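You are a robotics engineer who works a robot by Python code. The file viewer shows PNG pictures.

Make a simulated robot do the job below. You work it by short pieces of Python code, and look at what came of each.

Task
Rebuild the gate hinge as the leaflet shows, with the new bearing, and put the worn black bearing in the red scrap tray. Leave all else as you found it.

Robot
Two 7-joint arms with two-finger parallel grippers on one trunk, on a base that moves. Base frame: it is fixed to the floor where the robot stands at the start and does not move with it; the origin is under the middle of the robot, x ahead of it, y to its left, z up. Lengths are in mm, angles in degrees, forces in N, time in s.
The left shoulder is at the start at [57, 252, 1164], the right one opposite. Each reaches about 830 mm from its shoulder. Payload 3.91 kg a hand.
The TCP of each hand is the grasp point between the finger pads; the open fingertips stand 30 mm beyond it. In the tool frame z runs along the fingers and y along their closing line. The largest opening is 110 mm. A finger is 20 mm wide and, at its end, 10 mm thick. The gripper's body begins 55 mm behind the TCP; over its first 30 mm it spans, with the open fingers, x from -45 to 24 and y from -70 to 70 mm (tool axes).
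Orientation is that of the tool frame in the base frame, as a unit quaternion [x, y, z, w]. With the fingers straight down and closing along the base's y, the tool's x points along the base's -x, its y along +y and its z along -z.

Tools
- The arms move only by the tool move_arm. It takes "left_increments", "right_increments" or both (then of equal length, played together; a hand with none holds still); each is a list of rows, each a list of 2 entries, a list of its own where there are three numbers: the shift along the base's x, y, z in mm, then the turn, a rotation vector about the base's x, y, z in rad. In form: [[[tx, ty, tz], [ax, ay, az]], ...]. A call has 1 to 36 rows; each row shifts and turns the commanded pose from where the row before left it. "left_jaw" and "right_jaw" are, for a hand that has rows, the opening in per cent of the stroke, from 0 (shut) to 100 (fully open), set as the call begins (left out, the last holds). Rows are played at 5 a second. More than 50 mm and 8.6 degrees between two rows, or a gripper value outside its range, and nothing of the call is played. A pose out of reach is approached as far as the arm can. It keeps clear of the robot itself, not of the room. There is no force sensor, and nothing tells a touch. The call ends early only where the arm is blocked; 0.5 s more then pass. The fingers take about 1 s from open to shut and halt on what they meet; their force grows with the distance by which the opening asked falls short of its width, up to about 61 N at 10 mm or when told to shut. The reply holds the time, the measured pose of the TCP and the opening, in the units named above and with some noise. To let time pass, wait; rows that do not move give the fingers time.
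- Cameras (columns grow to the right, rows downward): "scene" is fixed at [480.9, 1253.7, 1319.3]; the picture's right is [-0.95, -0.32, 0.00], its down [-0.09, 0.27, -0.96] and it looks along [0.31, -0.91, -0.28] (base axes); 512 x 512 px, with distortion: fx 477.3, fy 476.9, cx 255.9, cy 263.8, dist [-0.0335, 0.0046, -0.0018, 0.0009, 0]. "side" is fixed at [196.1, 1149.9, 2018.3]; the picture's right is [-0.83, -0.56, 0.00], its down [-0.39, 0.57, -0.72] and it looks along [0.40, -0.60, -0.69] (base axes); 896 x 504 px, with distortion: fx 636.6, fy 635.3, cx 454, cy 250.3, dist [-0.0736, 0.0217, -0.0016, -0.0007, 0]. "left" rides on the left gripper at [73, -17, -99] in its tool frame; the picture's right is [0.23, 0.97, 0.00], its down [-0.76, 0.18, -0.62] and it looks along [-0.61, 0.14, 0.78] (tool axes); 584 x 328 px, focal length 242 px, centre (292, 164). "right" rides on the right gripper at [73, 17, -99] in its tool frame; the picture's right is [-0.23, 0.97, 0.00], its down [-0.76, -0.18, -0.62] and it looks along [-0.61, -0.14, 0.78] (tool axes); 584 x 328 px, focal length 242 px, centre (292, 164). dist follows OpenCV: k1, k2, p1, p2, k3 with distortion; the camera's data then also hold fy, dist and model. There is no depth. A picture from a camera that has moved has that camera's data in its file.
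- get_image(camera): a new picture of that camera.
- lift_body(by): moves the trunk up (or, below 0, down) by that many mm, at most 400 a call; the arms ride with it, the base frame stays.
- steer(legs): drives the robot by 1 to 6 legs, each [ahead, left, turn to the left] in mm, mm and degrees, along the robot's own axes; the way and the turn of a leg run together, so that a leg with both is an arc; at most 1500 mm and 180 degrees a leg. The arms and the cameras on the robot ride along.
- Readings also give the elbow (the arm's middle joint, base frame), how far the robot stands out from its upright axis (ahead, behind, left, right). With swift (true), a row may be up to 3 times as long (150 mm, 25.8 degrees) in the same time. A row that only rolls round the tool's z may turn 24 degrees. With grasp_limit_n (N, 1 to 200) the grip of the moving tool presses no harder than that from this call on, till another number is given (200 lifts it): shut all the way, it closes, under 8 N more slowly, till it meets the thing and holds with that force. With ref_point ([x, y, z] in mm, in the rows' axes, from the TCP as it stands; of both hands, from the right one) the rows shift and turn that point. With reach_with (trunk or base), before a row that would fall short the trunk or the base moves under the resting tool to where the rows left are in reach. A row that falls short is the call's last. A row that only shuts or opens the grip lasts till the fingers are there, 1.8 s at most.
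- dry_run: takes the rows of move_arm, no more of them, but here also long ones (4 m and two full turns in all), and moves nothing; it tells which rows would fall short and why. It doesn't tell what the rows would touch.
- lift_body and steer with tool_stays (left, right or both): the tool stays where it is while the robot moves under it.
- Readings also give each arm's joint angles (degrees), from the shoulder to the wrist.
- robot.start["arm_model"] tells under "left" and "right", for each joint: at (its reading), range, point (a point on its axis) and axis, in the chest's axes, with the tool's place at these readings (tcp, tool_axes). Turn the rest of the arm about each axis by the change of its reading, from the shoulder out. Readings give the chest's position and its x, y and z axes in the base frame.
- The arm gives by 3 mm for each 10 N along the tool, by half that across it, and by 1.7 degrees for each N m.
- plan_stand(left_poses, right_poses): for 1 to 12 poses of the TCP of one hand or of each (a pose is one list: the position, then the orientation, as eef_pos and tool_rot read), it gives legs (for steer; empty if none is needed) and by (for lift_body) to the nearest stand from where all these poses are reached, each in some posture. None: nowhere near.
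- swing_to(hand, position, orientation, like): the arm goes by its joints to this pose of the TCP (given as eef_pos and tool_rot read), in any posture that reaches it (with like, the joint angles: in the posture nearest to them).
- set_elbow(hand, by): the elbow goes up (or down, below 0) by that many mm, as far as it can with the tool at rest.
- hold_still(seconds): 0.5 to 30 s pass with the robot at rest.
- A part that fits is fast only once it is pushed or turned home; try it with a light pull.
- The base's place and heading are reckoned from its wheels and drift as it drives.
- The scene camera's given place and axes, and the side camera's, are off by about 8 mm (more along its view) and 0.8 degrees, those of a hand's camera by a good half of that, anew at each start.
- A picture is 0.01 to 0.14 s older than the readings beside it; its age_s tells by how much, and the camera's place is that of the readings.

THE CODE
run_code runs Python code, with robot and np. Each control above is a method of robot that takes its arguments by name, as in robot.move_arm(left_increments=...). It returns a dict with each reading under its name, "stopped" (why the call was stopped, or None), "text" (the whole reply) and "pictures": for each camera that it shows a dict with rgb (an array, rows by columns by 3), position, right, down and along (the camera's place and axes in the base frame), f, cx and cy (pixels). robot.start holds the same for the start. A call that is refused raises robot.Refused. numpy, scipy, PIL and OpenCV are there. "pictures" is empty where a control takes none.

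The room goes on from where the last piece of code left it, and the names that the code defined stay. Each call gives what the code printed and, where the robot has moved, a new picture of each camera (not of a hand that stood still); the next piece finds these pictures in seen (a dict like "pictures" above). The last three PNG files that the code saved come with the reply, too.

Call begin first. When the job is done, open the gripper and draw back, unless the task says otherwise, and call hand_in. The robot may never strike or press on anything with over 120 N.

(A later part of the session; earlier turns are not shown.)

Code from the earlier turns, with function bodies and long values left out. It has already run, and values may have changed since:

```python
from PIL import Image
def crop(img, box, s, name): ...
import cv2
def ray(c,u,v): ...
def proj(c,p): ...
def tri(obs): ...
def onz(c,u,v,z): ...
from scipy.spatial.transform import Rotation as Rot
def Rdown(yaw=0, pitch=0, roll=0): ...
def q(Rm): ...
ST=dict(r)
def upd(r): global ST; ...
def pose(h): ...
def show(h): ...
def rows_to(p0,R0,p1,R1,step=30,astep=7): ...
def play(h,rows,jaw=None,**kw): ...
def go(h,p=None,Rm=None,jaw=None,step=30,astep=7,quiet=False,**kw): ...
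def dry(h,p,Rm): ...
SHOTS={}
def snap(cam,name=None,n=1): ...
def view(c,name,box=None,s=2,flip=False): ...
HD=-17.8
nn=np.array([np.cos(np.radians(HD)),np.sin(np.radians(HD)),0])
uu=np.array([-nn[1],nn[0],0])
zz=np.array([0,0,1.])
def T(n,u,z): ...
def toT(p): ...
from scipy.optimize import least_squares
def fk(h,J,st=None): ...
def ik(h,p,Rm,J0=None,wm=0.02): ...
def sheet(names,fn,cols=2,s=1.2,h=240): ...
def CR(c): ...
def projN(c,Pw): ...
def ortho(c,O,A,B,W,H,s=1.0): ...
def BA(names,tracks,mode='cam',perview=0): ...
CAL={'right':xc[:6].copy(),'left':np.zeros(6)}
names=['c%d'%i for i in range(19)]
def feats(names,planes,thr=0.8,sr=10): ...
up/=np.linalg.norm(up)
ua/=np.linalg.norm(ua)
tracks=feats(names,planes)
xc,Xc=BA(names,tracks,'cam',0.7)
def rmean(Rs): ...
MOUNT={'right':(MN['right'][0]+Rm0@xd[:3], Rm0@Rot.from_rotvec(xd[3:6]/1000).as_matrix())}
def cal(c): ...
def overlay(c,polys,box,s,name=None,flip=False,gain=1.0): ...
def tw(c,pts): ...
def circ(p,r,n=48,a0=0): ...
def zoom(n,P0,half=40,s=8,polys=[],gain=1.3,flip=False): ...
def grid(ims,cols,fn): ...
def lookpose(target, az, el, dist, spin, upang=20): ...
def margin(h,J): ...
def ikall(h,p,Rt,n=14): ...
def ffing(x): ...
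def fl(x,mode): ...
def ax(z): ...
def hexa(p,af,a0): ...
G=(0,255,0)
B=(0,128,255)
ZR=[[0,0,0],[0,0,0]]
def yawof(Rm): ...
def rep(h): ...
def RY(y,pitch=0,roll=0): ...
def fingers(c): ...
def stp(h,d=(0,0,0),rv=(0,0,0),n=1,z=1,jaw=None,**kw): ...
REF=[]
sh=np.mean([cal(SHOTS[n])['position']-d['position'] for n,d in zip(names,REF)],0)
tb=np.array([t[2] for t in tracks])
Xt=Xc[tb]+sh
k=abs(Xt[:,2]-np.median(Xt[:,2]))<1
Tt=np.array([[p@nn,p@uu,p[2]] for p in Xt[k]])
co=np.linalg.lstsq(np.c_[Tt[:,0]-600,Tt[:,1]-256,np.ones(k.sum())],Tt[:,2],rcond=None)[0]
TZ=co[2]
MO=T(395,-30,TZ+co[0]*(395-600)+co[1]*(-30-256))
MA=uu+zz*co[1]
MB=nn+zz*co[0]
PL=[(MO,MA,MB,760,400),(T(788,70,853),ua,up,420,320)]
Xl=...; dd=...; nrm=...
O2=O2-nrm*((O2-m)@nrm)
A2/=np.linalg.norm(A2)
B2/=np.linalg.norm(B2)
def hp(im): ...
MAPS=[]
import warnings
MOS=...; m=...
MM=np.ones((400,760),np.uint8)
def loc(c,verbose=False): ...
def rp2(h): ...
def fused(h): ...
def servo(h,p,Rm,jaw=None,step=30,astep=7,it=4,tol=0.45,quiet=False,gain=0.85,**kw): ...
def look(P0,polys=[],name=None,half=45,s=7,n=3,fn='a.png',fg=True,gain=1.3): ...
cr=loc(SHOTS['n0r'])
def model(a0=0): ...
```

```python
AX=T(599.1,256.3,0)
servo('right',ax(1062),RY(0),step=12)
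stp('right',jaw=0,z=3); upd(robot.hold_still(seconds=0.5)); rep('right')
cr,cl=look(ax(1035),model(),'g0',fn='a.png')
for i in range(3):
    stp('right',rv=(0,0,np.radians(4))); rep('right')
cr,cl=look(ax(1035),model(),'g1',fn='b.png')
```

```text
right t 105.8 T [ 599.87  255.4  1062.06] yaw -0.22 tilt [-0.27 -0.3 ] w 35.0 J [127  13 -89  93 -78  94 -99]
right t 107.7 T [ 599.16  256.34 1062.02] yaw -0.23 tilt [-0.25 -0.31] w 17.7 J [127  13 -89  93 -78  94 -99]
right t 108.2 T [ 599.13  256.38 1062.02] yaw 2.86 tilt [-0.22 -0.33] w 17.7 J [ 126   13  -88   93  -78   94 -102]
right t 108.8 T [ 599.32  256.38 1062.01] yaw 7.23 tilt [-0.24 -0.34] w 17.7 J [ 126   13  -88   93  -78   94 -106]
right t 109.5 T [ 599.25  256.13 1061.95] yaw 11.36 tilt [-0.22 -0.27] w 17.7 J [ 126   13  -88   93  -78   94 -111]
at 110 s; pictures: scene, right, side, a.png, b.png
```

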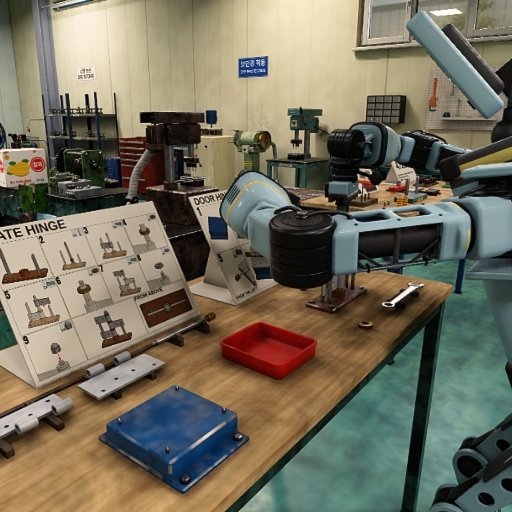

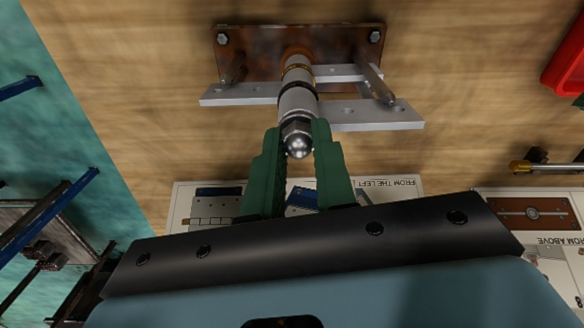

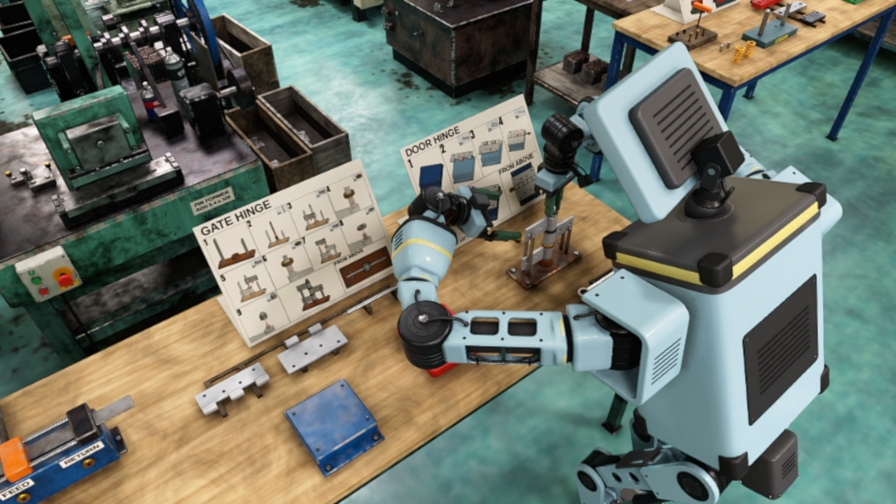

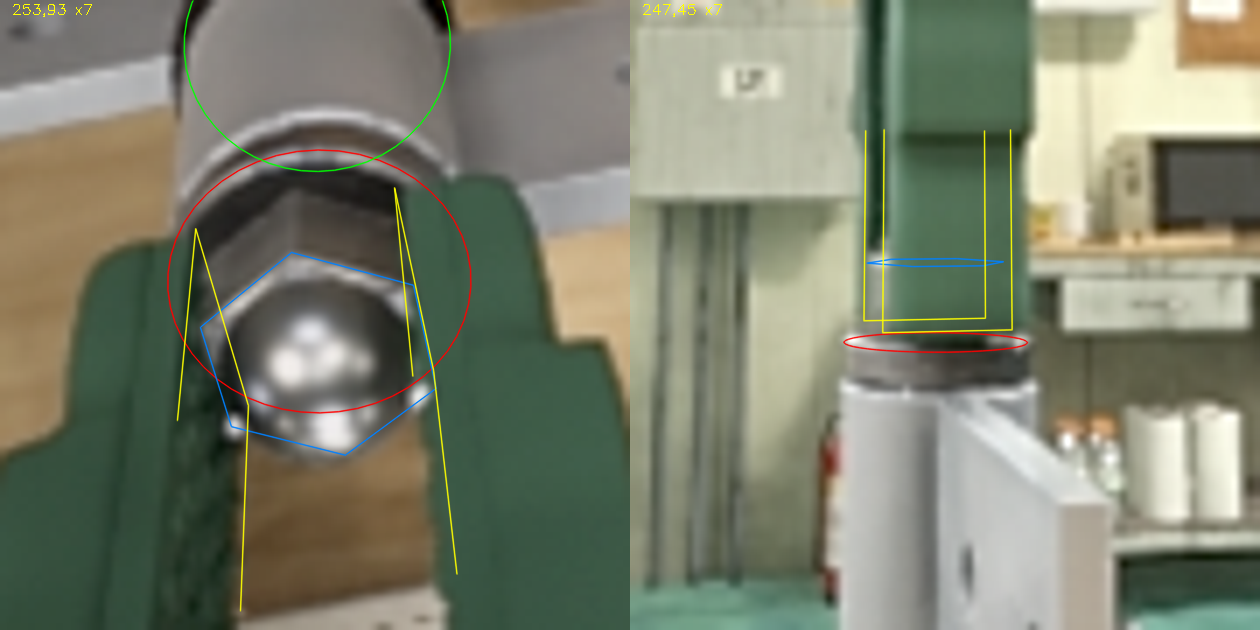

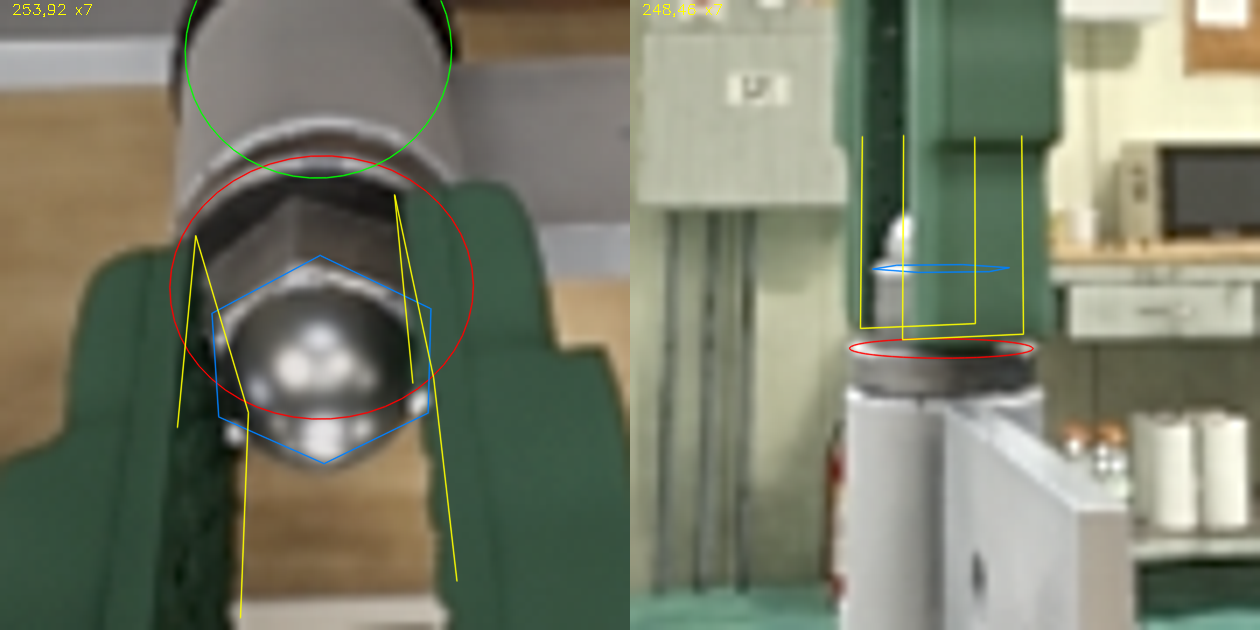

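```python
for i in range(3):
    stp('right',rv=(0,0,np.radians(16.2)),n=3); rep('right')
cr,cl=look(ax(1035),model(60),'g2',fn='b.png')
```

```text
right t 110.5 T [ 599.09  256.01 1062.09] yaw 27.50 tilt [-0.07 -0.25] w 17.7 J [ 125   13  -86   94  -80   95 -126]
right t 111.4 T [ 599.24  256.05 1062.13] yaw 43.92 tilt [ 0.   -0.26] w 17.7 J [ 124   13  -86   93  -80   96 -143]
right t 112.3 T [ 599.29  256.   1062.29] yaw 60.46 tilt [ 0.12 -0.27] w 17.7 J [ 123   13  -85   94  -81   96 -159]
at 112 s; pictures: scene, right, side, b.png
```

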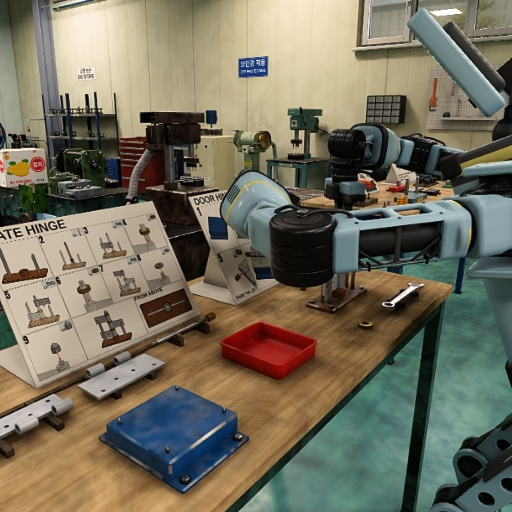

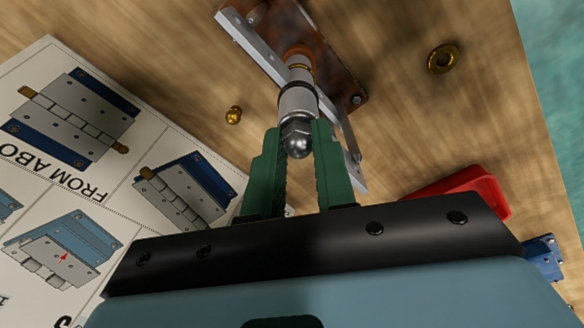

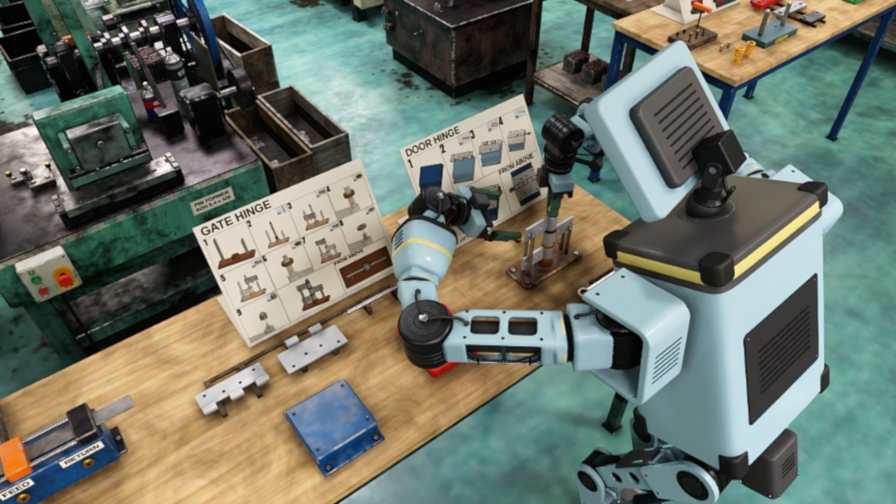

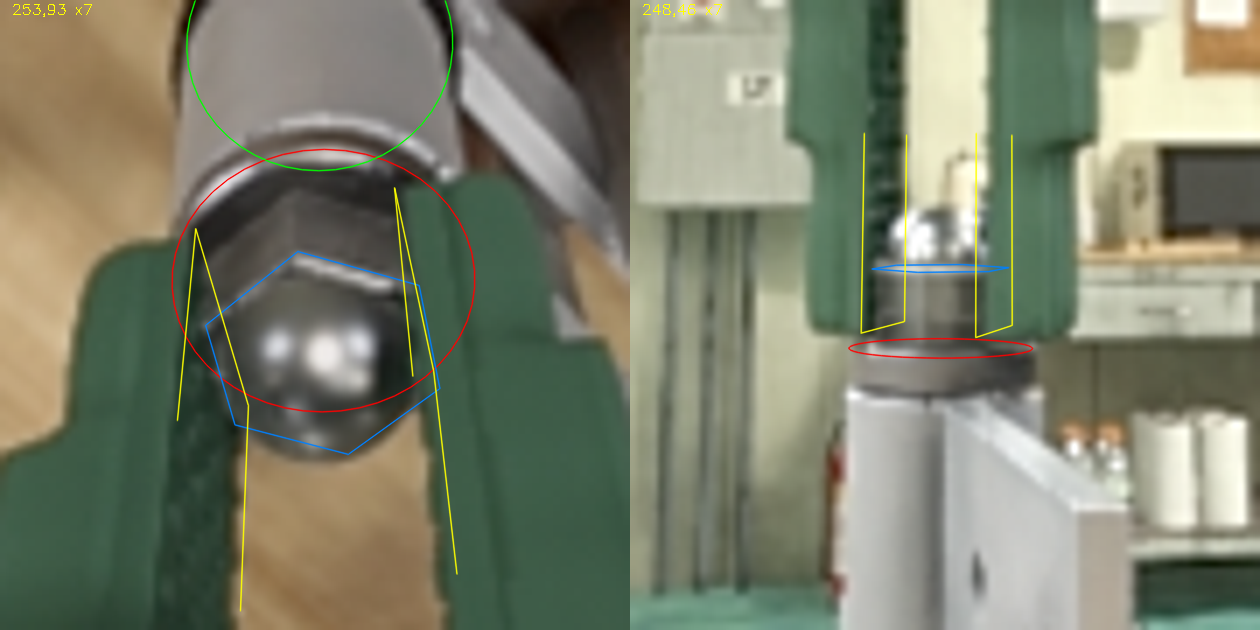

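```python
TURN=60.5
def roll(h,deg,dz=0,per=16,**kw):
    n=int(np.ceil(abs(deg)/per)); return stp(h,(0,0,dz),(0,0,np.radians(deg)),n=n,**kw)
def stroke_open(zg,y0=-180,y1=60,lead=1.75):
    global TURN
    stp('right',jaw=32,z=2)
    y=yawof(fused('right')[1]); roll('right',y0-y,per=20)
    servo('right',ax(zg),RY(y0),tol=0.6)
    stp('right',jaw=0,z=3); rep('right')
    k=4
    for i in range(k):
        r=roll('right',(y1-y0)/k,dz=lead*(y1-y0)/360/k,per=12); rep('right')
        if r['stopped']: return
    TURN+=y1-y0
stroke_open(1062.8)
cr,cl=look(ax(1035),model(60),'g3',fn='b.png')
```

```text
right t 118.4 T [ 599.12  256.4  1062.87] yaw 179.92 tilt [-0.14  0.21] w 35.2 J [ 139   12 -104   94  -66   80   77]
right t 119.6 T [ 599.15  256.51 1062.91] yaw 179.90 tilt [-0.15  0.21] w 17.9 J [ 139   12 -104   94  -66   80   77]
right t 121.0 T [ 598.96  256.48 1063.33] yaw -119.92 tilt [-0.24  0.  ] w 17.9 J [133  13 -97  93 -72  86  19]
right t 122.5 T [ 598.82  256.18 1063.76] yaw -59.87 tilt [-0.08 -0.1 ] w 17.9 J [132  13 -94  94 -74  89 -40]
right t 124.1 T [ 598.95  256.26 1063.8 ] yaw 0.03 tilt [ 0.12 -0.15] w 17.9 J [127  13 -88  94 -78  94 -99]
right t 125.9 T [ 599.01  255.9  1064.1 ] yaw 60.07 tilt [0.25 0.07] w 17.9 J [ 124   13  -85   94  -81   97 -158]
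at 126 s; pictures: scene, side, b.png
```

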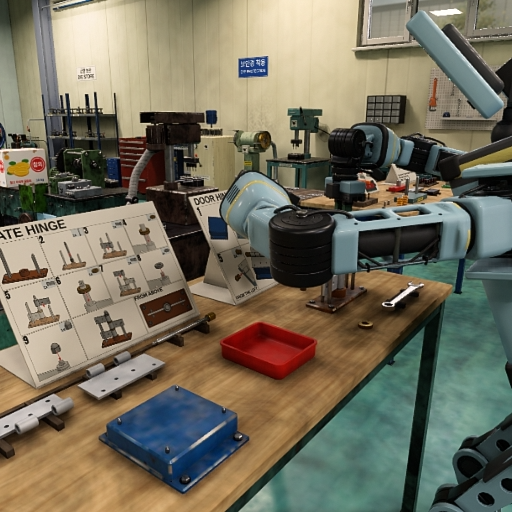

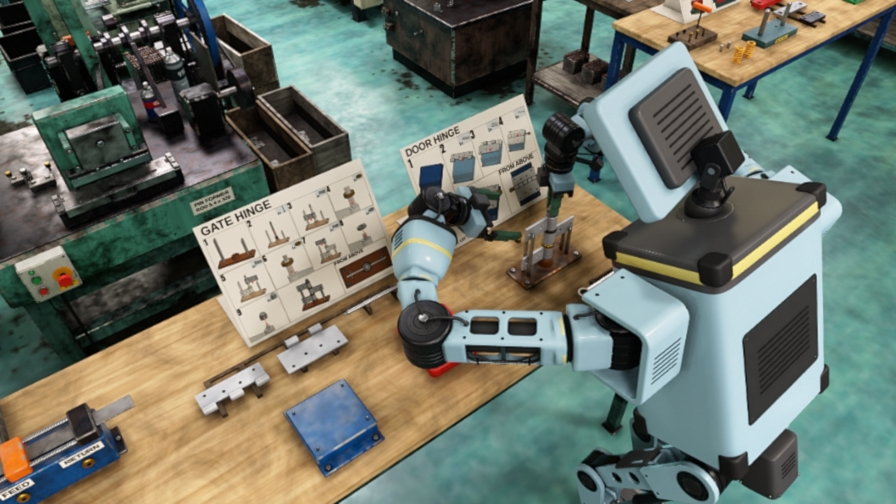

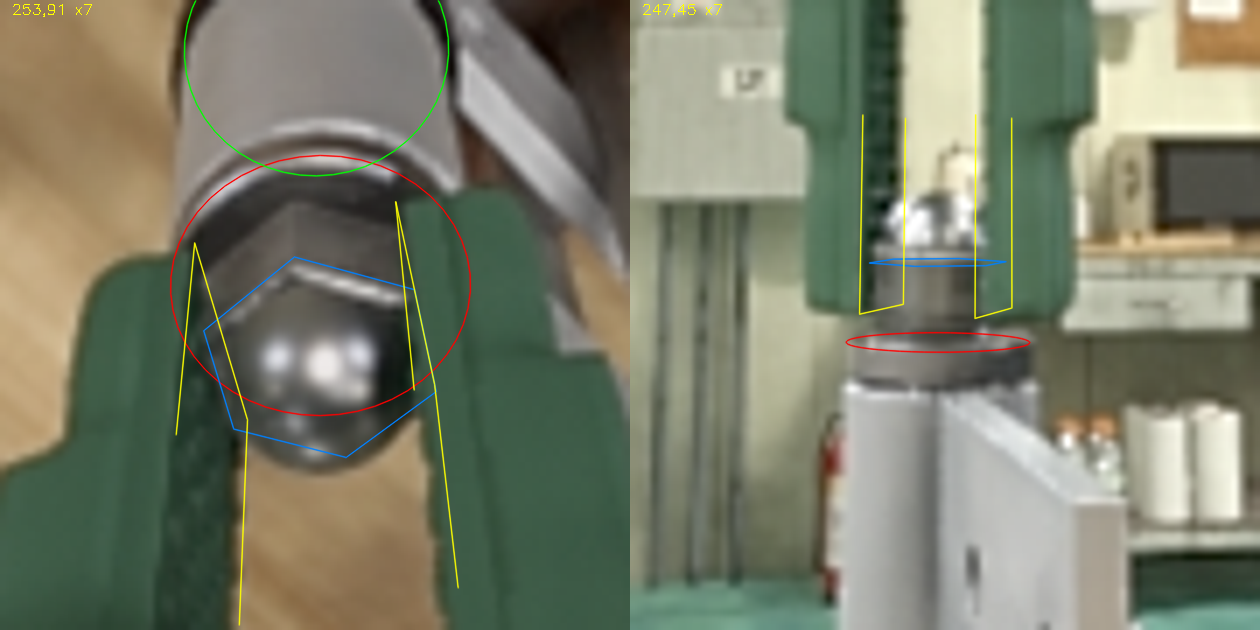

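```python
def pulltest(d=2.0):
    z0=fused('right')[0][2]; stp('right',(0,0,d)); z1=fused('right')[0][2]
    print('pull: z0 %.2f z1 %.2f followed %.2f of %.1f'%(z0,z1,z1-z0,d)); return z1-z0
f=pulltest(2.5); cr,cl=look(ax(1035),model(60),'g4',fn='b.png')
```

```text
pull: z0 1064.08 z1 1064.15 followed 0.07 of 2.5
at 126 s; pictures: scene, side, b.png
```

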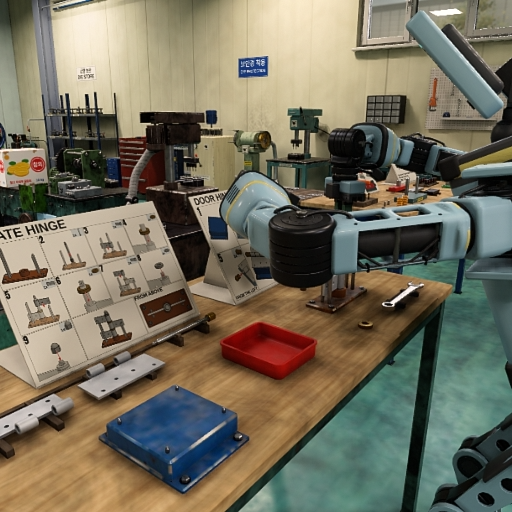

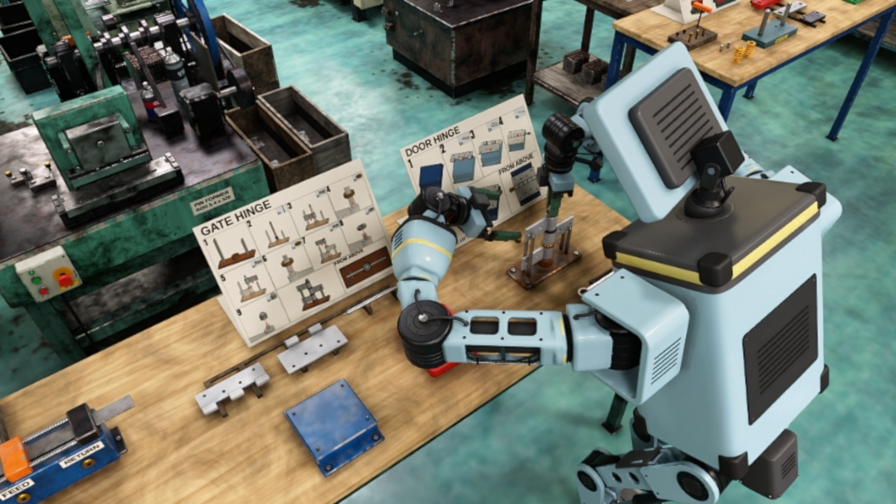

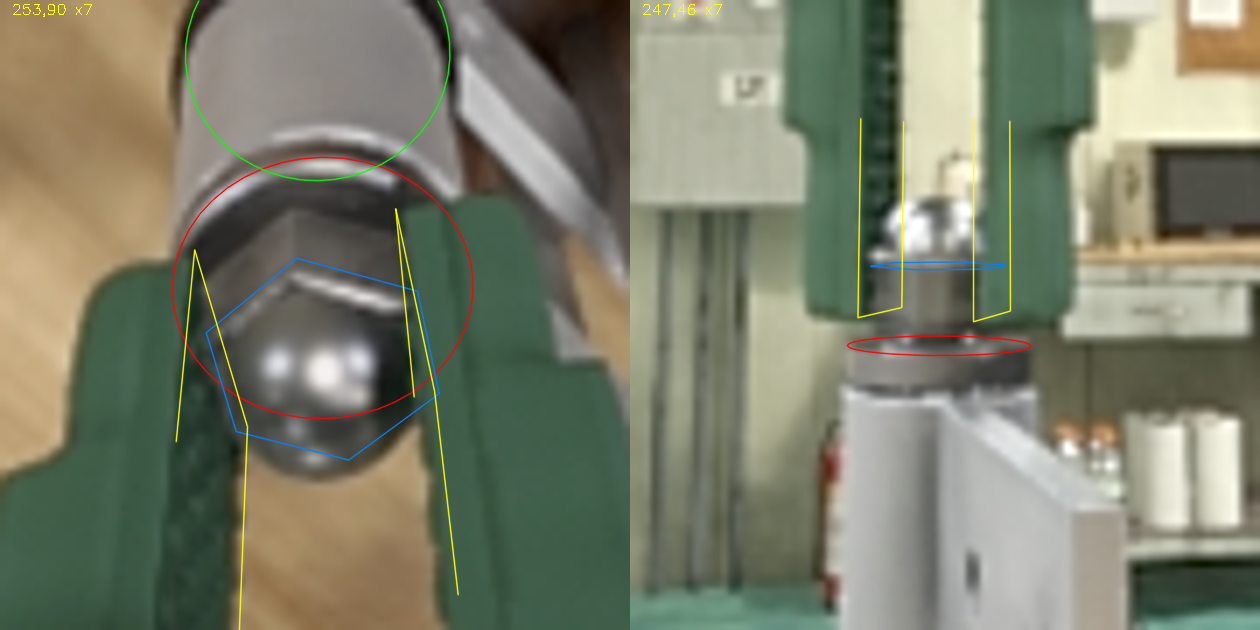

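```python
stp('right',(0,0,-2.5))
def stroke_open(y0=-180,y1=60,lead=1.75,pre=1.8):
    global TURN
    stp('right',jaw=32,z=2)
    y=yawof(fused('right')[1]); roll('right',y0-y,per=20)
    servo('right',ax(1062.3+lead*TURN/360),RY(y0),tol=0.6,quiet=True)
    stp('right',jaw=0,z=3); rep('right'); z0=fused('right')[0][2]; T0=TURN
    stp('right',(0,0,pre))
    k=4
    for i in range(k):
        r=roll('right',(y1-y0)/k,dz=lead*(y1-y0)/360/k,per=12); TURN+=(y1-y0)/k
        p,Rm=fused('right'); ex=p[2]-z0-lead*(TURN-T0)/360; print(' turn',TURN,toT(p),'extra z %.2f'%ex,'w',ST['right_width'])
        if r['stopped'] or ex>1.1: return True
    stp('right',(0,0,-pre)); return False
for s_ in range(2):
    free=stroke_open()
    if free: break
cr,cl=look(ax(1035),model(60),'g5',fn='b.png')
```

```text
right t 132.4 T [ 598.86  256.29 1064.45] yaw 179.92 tilt [0.13 0.04] w 18.0 J [ 139   12 -104   94  -67   81   77]
 turn 360.5 [ 599.5  256.5 1064.8] extra z 0.05 w 18.0
 turn 420.5 [ 599.   256.1 1065.2] extra z 0.14 w 18.0
 turn 480.5 [ 599.6  256.6 1065.4] extra z 0.04 w 18.0
 turn 540.5 [ 598.7  256.  1065.7] extra z 0.09 w 18.0
right t 145.0 T [ 599.01  256.22 1065.41] yaw -179.98 tilt [-0.05  0.1 ] w 17.5 J [ 137   12 -102   94  -68   82   77]
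 turn 600.5 [ 599.1  256.5 1065.9] extra z 0.17 w 17.5
 turn 660.5 [ 599.8  255.9 1066.2] extra z 0.27 w 17.5
 turn 720.5 [ 600.   256.3 1066.4] extra z 0.09 w 17.5
 turn 780.5 [ 599.3  255.5 1066.7] extra z 0.14 w 17.5
at 152 s; pictures: scene, side, b.png
```

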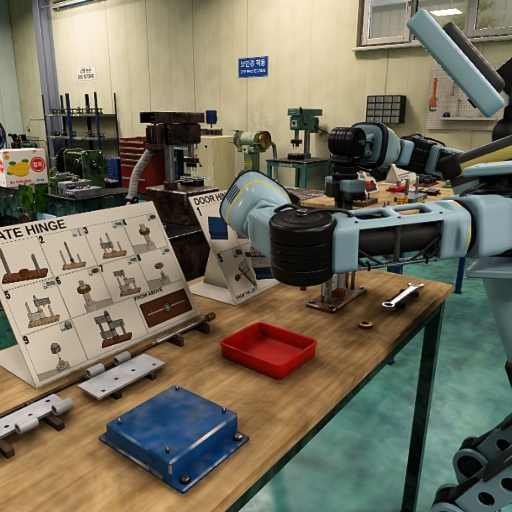

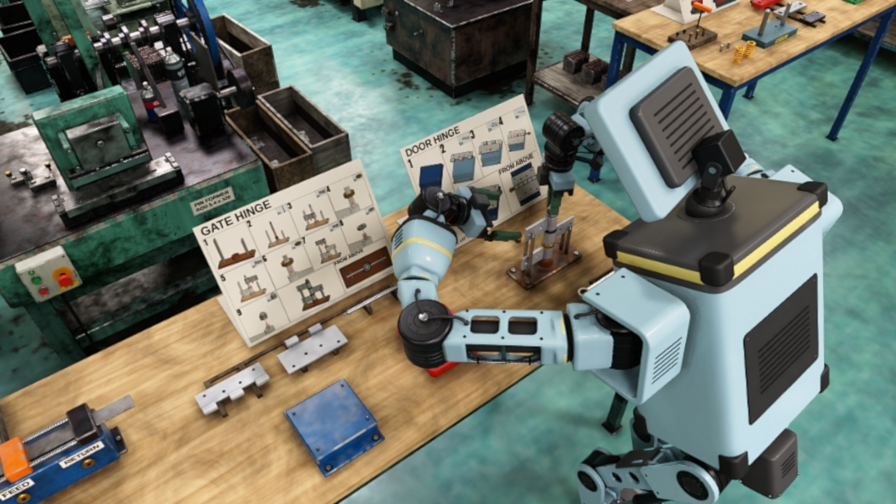

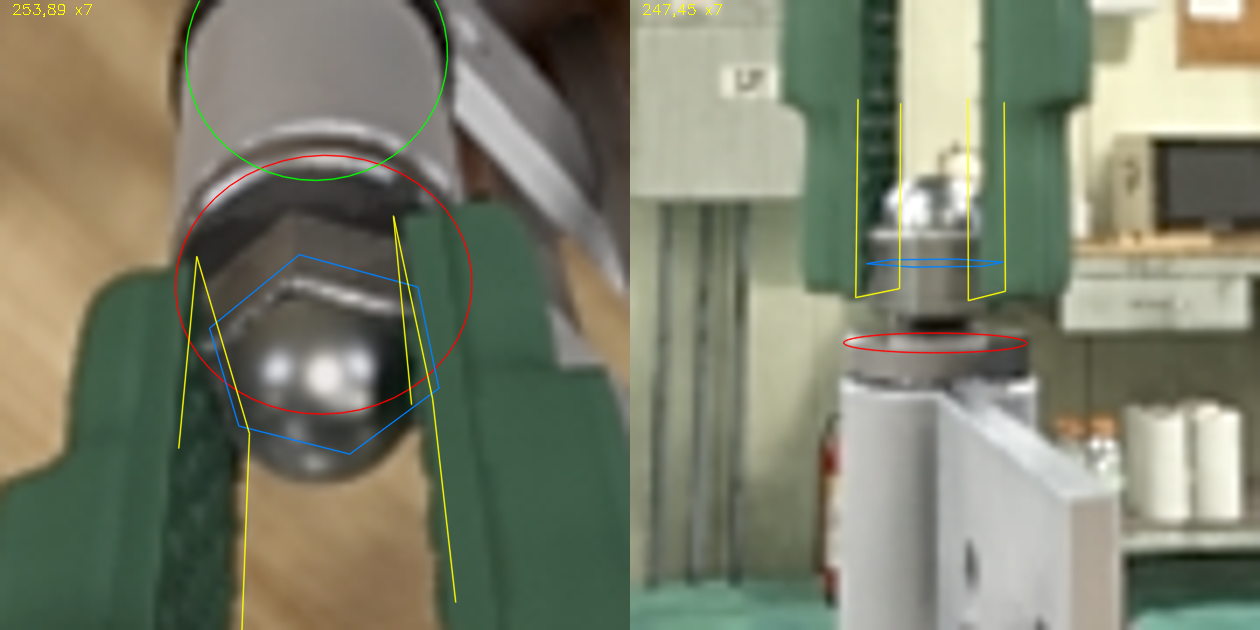

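```python
for s_ in range(3):
    free=stroke_open()
    if free: break
print(free)
cr,cl=look(ax(1035),model(60),'g6',fn='b.png')
```

```text
right t 159.1 T [ 598.77  256.14 1066.12] yaw -179.72 tilt [0.11 0.11] w 17.9 J [ 136   12 -101   94  -69   83   77]
 turn 840.5 [ 599.6  256.  1066.5] extra z 0.05 w 17.9
 turn 900.5 [ 598.9  255.2 1066.8] extra z 0.13 w 17.9
 turn 960.5 [ 598.5  255.9 1067. ] extra z 0.03 w 17.9
 turn 1020.5 [ 599.8  256.1 1067.3] extra z 0.03 w 17.9
right t 174.2 T [ 599.24  255.84 1067.34] yaw -180.00 tilt [ 0.09 -0.05] w 17.8 J [ 137   12 -101   93  -69   84   78]
 turn 1080.5 [ 599.9  255.9 1067.8] extra z 0.15 w 17.8
 turn 1140.5 [ 598.9  255.8 1068.2] extra z 0.24 w 17.8
 turn 1200.5 [ 598.9  256.4 1068.3] extra z 0.07 w 17.8
 turn 1260.5 [ 599.2  255.4 1068.7] extra z 0.16 w 17.8
right t 188.3 T [ 599.04  256.61 1068.44] yaw -179.89 tilt [-0.14  0.03] w 18.1 J [ 135   12 -100   93  -69   84   78]
 turn 1320.5 [ 599.2  256.3 1068.9] extra z 0.14 w 18.1
 turn 1380.5 [ 599.6  256.1 1069.3] extra z 0.32 w 18.1
 turn 1440.5 [ 599.4  256.  1069.4] extra z 0.09 w 18.1
 turn 1500.5 [ 599.5  255.7 1071.8] extra z 2.16 w 18.1
True
at 194 s; pictures: scene, right, side, b.png
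```

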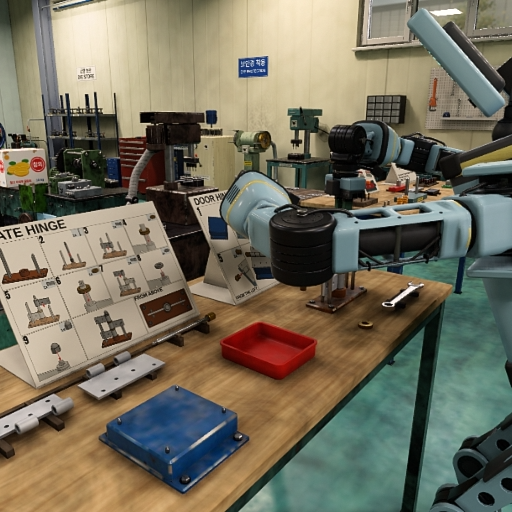

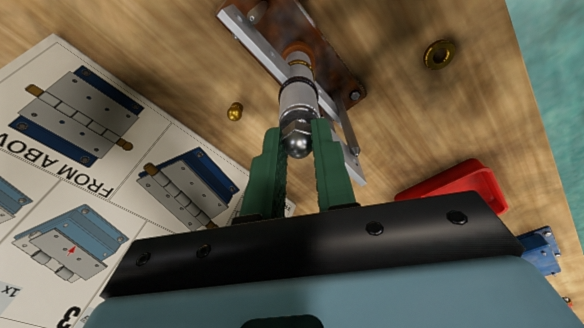

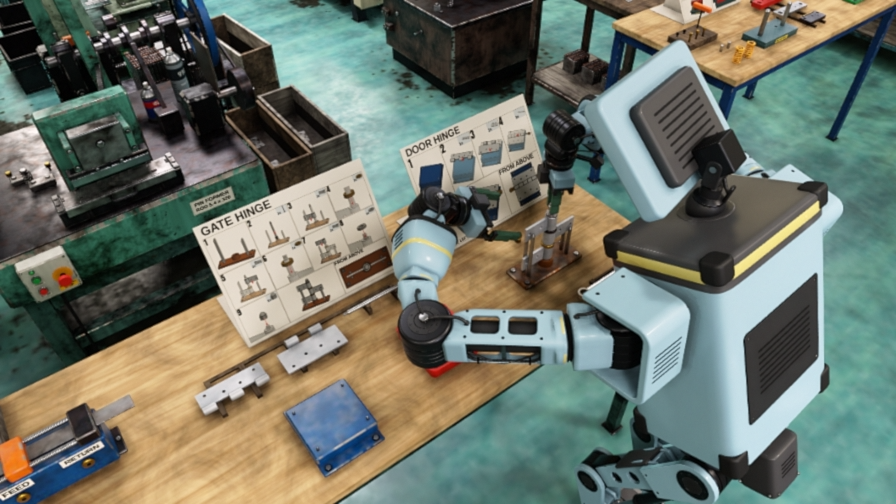

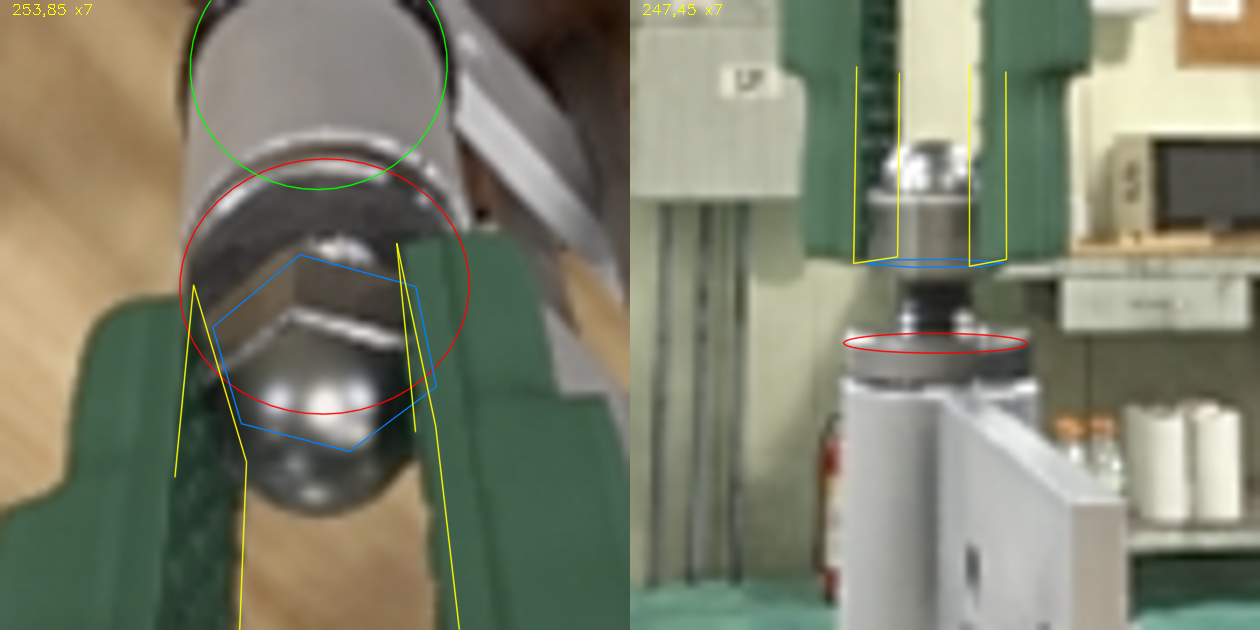

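```python
stp('right',(0,0,12),n=3); rep('right')
stp('right',(0,0,25),n=2); roll('right',-60); rep('right')
cr,cl=look(ax(1045),[circ(ax(1029.5),14.3),(circ(ax(1040),6),G)],'p0',fn='b.png')
```

```text
right t 195.1 T [ 599.59  255.47 1083.78] yaw 59.88 tilt [0.13 0.17] w 18.1 J [ 124   13  -82   92  -80   99 -159]
right t 197.1 T [ 599.53  255.99 1108.65] yaw -0.01 tilt [ 0.18 -0.22] w 18.1 J [ 130   12  -85   91  -75   98 -100]
at 197 s; pictures: scene, right, side, b.png
```

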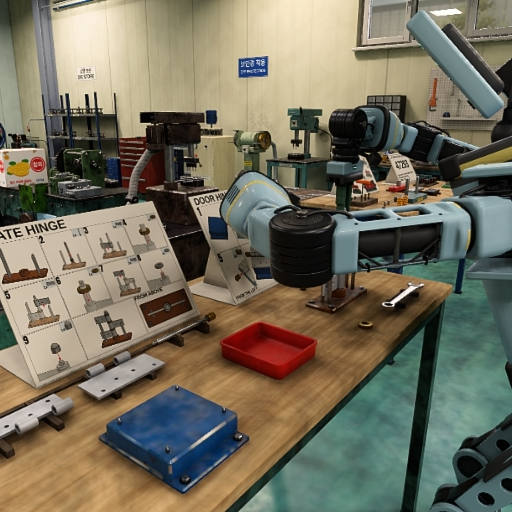

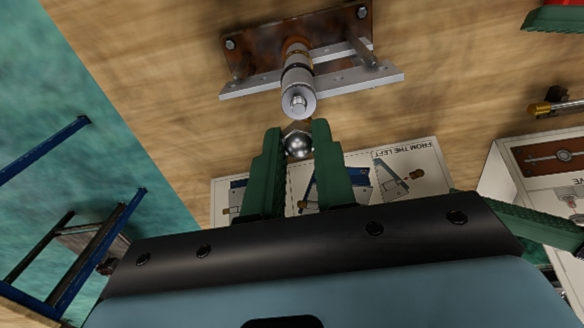

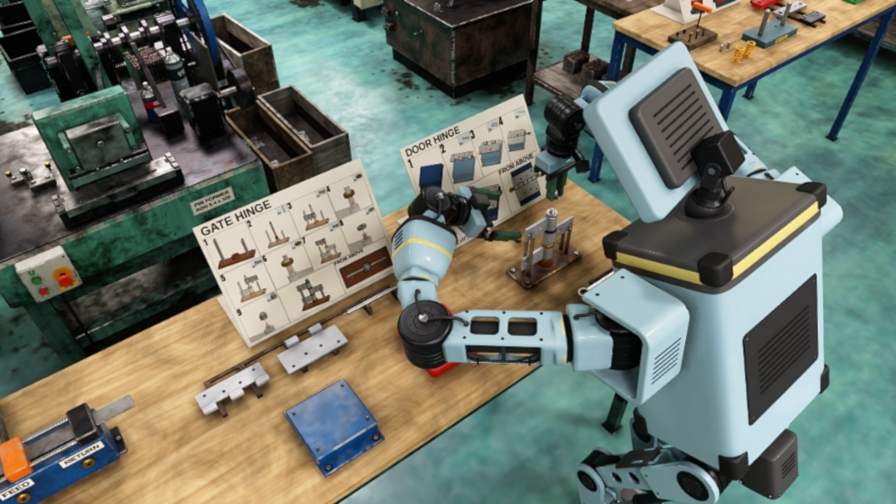

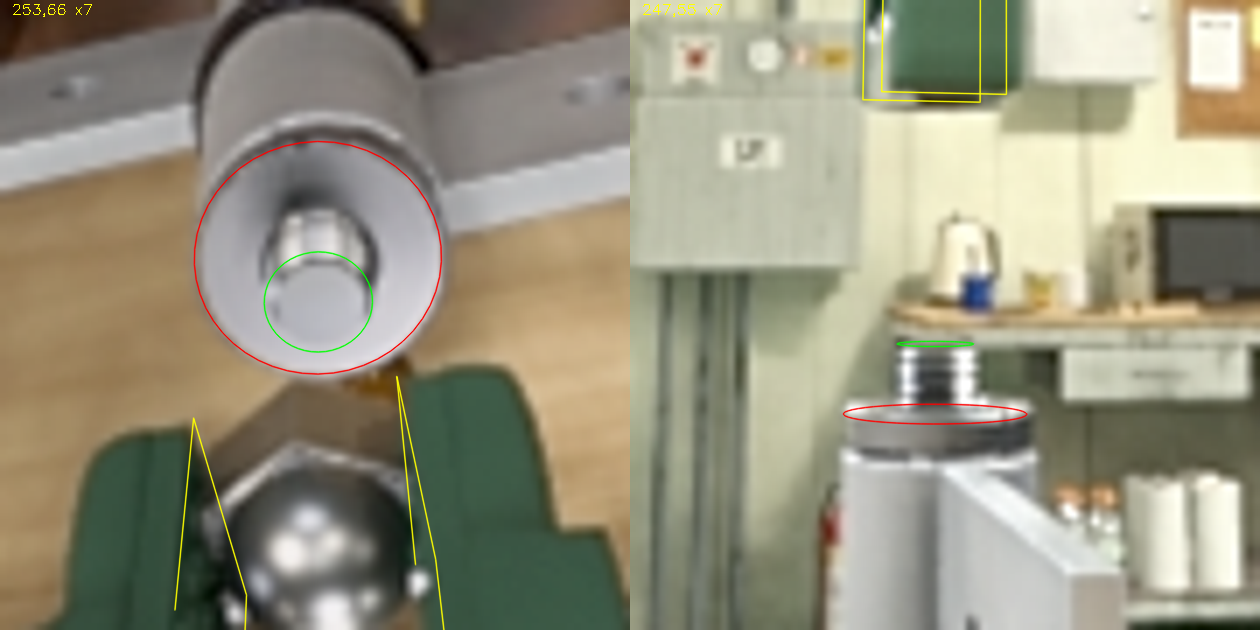

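```python
NUT=T(550,55,0)
print(ik('right',NUT+zz*882,RY(0)))
go('right',NUT+zz*1110,RY(0)); go('right',NUT+zz*910,RY(0))
servo('right',NUT+zz*888,RY(0),step=10)
def touch_down(h,total,step=1.5,lagmax=1.3):
    z0=fused(h)[0][2]; done=0
    while done<total:
        stp(h,(0,0,-step)); done+=step; z=fused(h)[0][2]; lag=z-(z0-done); print('  z %.2f lag %.2f'%(z,lag))
        if lag>lagmax: return z,lag
    return z,lag
z,lag=touch_down('right',9)
```

```text
(array([ 110.,   49., -101.,  122., -100.,   79., -106.]), 0.0, array([ 438.8, -226. , 1134.8]))
right t 198.9 [ 537.3 -114.1 1107.8] yaw -17.6 z [-0.002  0.002 -1.   ] w 18.1 J [ 128.   48.  -82.  119.  -72.  102. -107.]
right t 201.0 [ 544.8 -115.2  910.3] yaw -18.1 z [-0.002  0.002 -1.   ] w 18.1 J [ 108.   49.  -95.  122.  -98.   84. -107.]
right t 203.5 T [549.71  55.69 887.52] yaw 0.08 tilt [-0.12  0.12] w 18.1 J [ 106   49  -96  121 -101   82 -107]
  z 887.53 lag 1.52
at 204 s; pictures: scene, right, side
```

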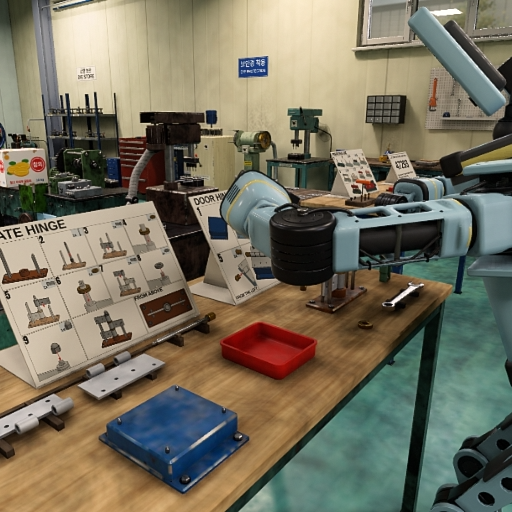

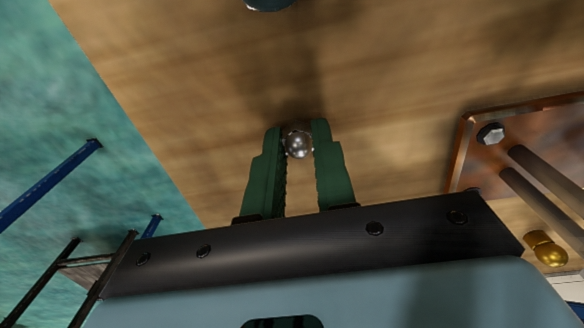

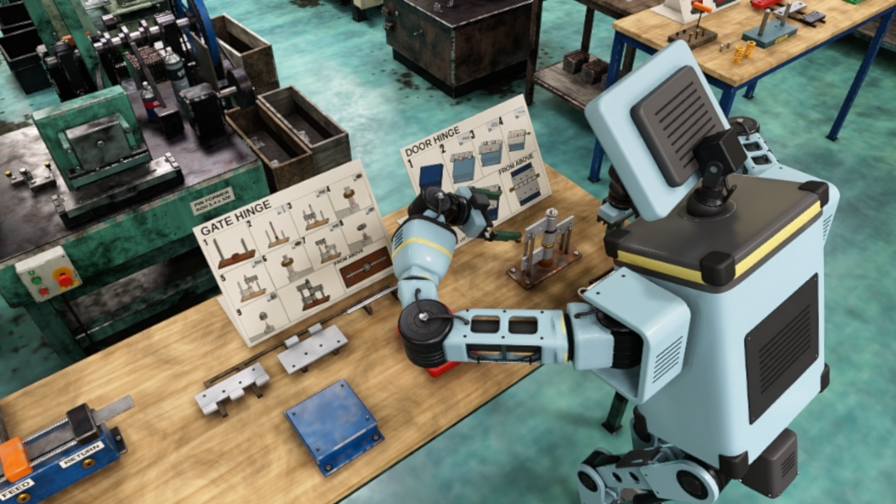

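```python
rp2('right')
z,lag=touch_down('right',9,lagmax=2.0); rp2('right')
```

```text
tool [548.4  55.2 887.9] cam [548.9  54.1 887.2] vis [548.65  54.65 887.53] 8
  z 886.17 lag 0.14
  z 884.05 lag -0.48
  z 883.13 lag 0.10
  z 881.98 lag 0.45
  z 881.96 lag 1.93
  z 881.39 lag 2.85
tool [549.8  53.6 881.2] cam [549.8  53.6 881.6] vis [549.81  53.62 881.39] 4
at 208 s; pictures: scene, right, side
```

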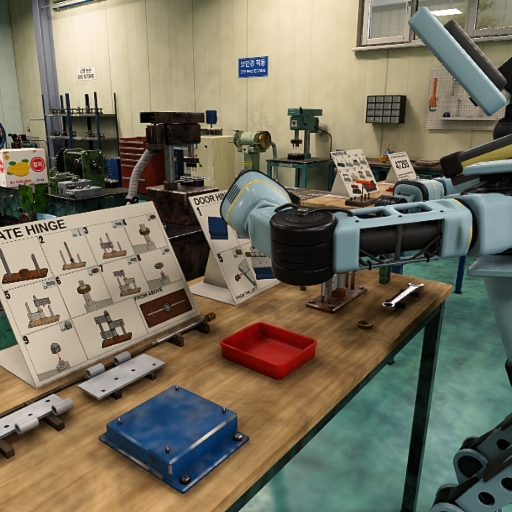

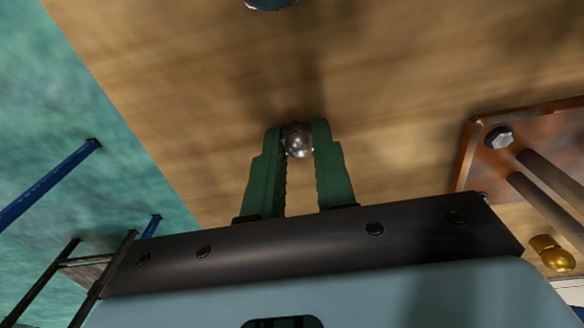

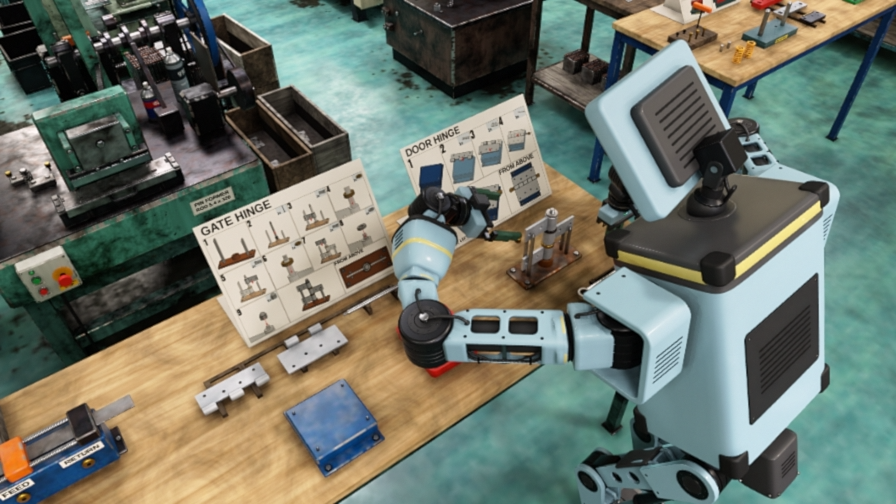

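```python
stp('right',(0,0,2.0)); NUTP,NUTR=fused('right'); print(toT(NUTP),yawof(NUTR))
stp('right',jaw=32,z=3); stp('right',(0,0,40),n=3); snap('right','nutdown',2)
go('right',NUT+zz*1110,RY(0),jaw=42)
view(SHOTS['nutdown'],'a.png',box=(200,40,400,200),s=4)
servo('right',ax(1085),RY(0))
def wmodel(): return [circ(ax(1029.5),14.3),(circ(ax(1023.5),14.3),G)]
cr,cl=look(ax(1035),wmodel(),'w0',fn='b.png')
```

```text
[549.8  53.6 881.5] 0.09230563049317198
right t 212.4 [ 537.5 -115.6 1110.7] yaw -17.7 z [ 0.004 -0.001 -1.   ] w 46.2 J [ 128.   48.  -82.  119.  -72.  102. -107.]
right t 216.1 T [ 599.55  255.65 1085.08] yaw 0.17 tilt [-0.03 -0.36] w 46.2 J [ 127   13  -87   92  -77   96 -100]
at 216 s; pictures: scene, right, side, a.png, b.png
```

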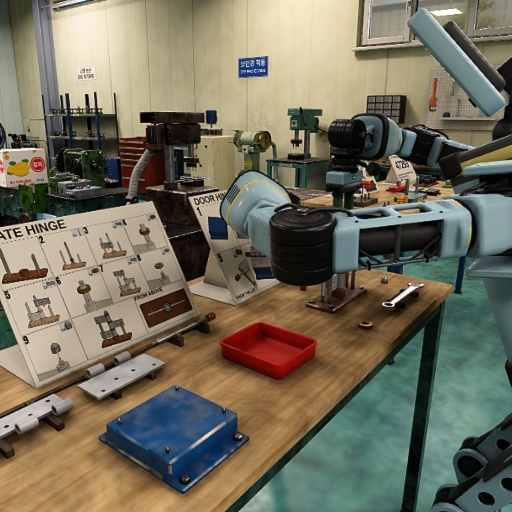

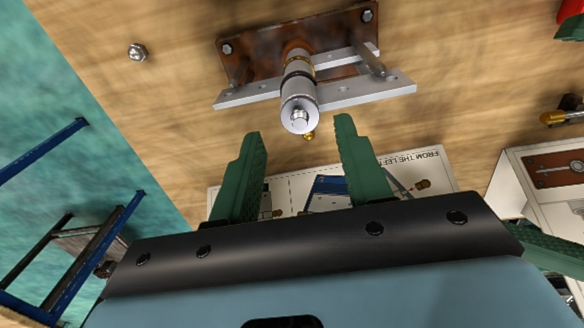

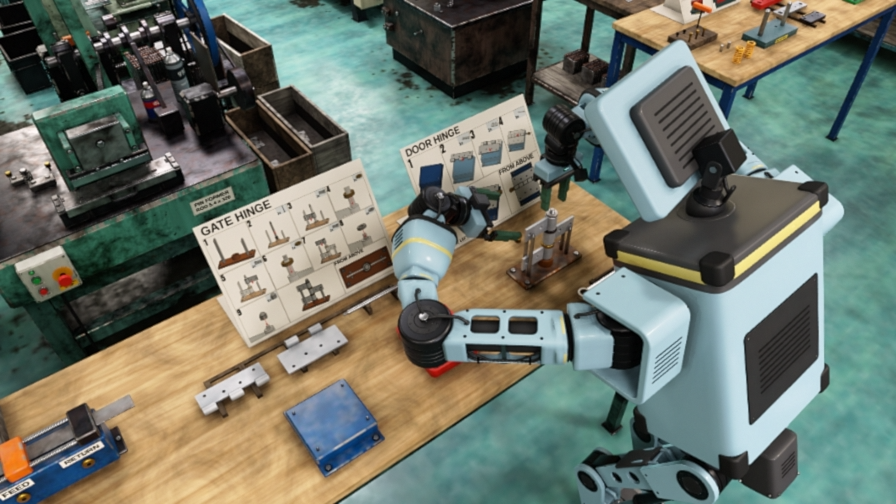

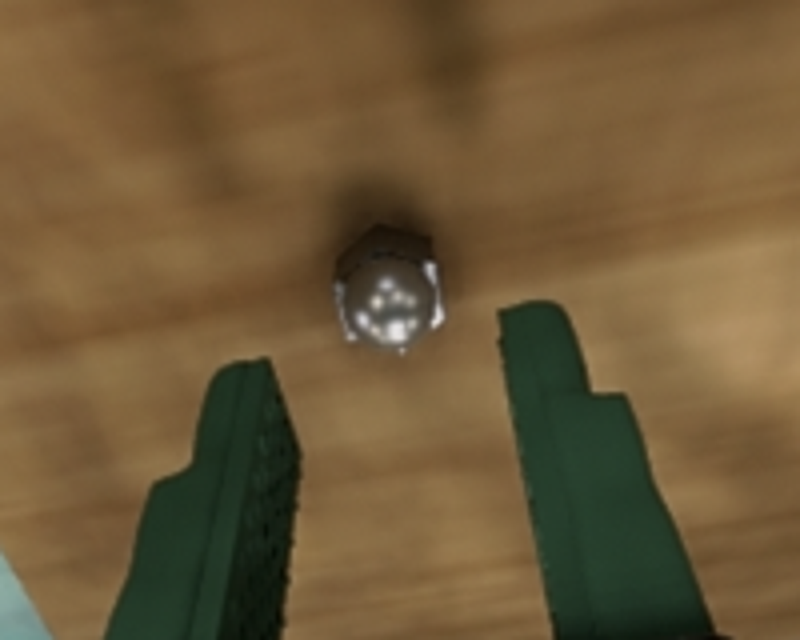

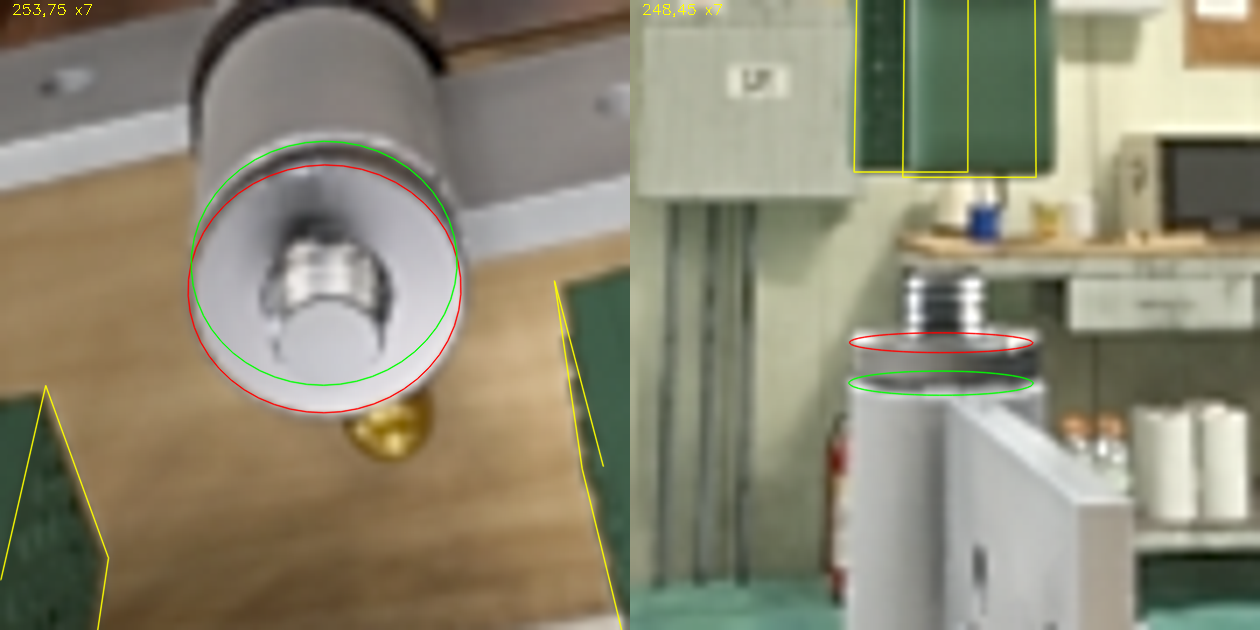

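```python
servo('right',ax(1058),RY(0),step=10,tol=0.6)
servo('right',ax(1055.3),RY(0),tol=0.5)
cr,cl=look(ax(1030),wmodel(),'w1',fn='a.png')
```

```text
right t 218.9 T [ 599.02  256.08 1057.81] yaw -0.31 tilt [-0.24  0.03] w 46.2 J [125  13 -88  94 -79  94 -99]
right t 221.1 T [ 598.88  256.15 1055.72] yaw 0.17 tilt [0.1  0.37] w 46.2 J [124  13 -88  94 -80  93 -99]
at 221 s; pictures: scene, right, side, a.png
```

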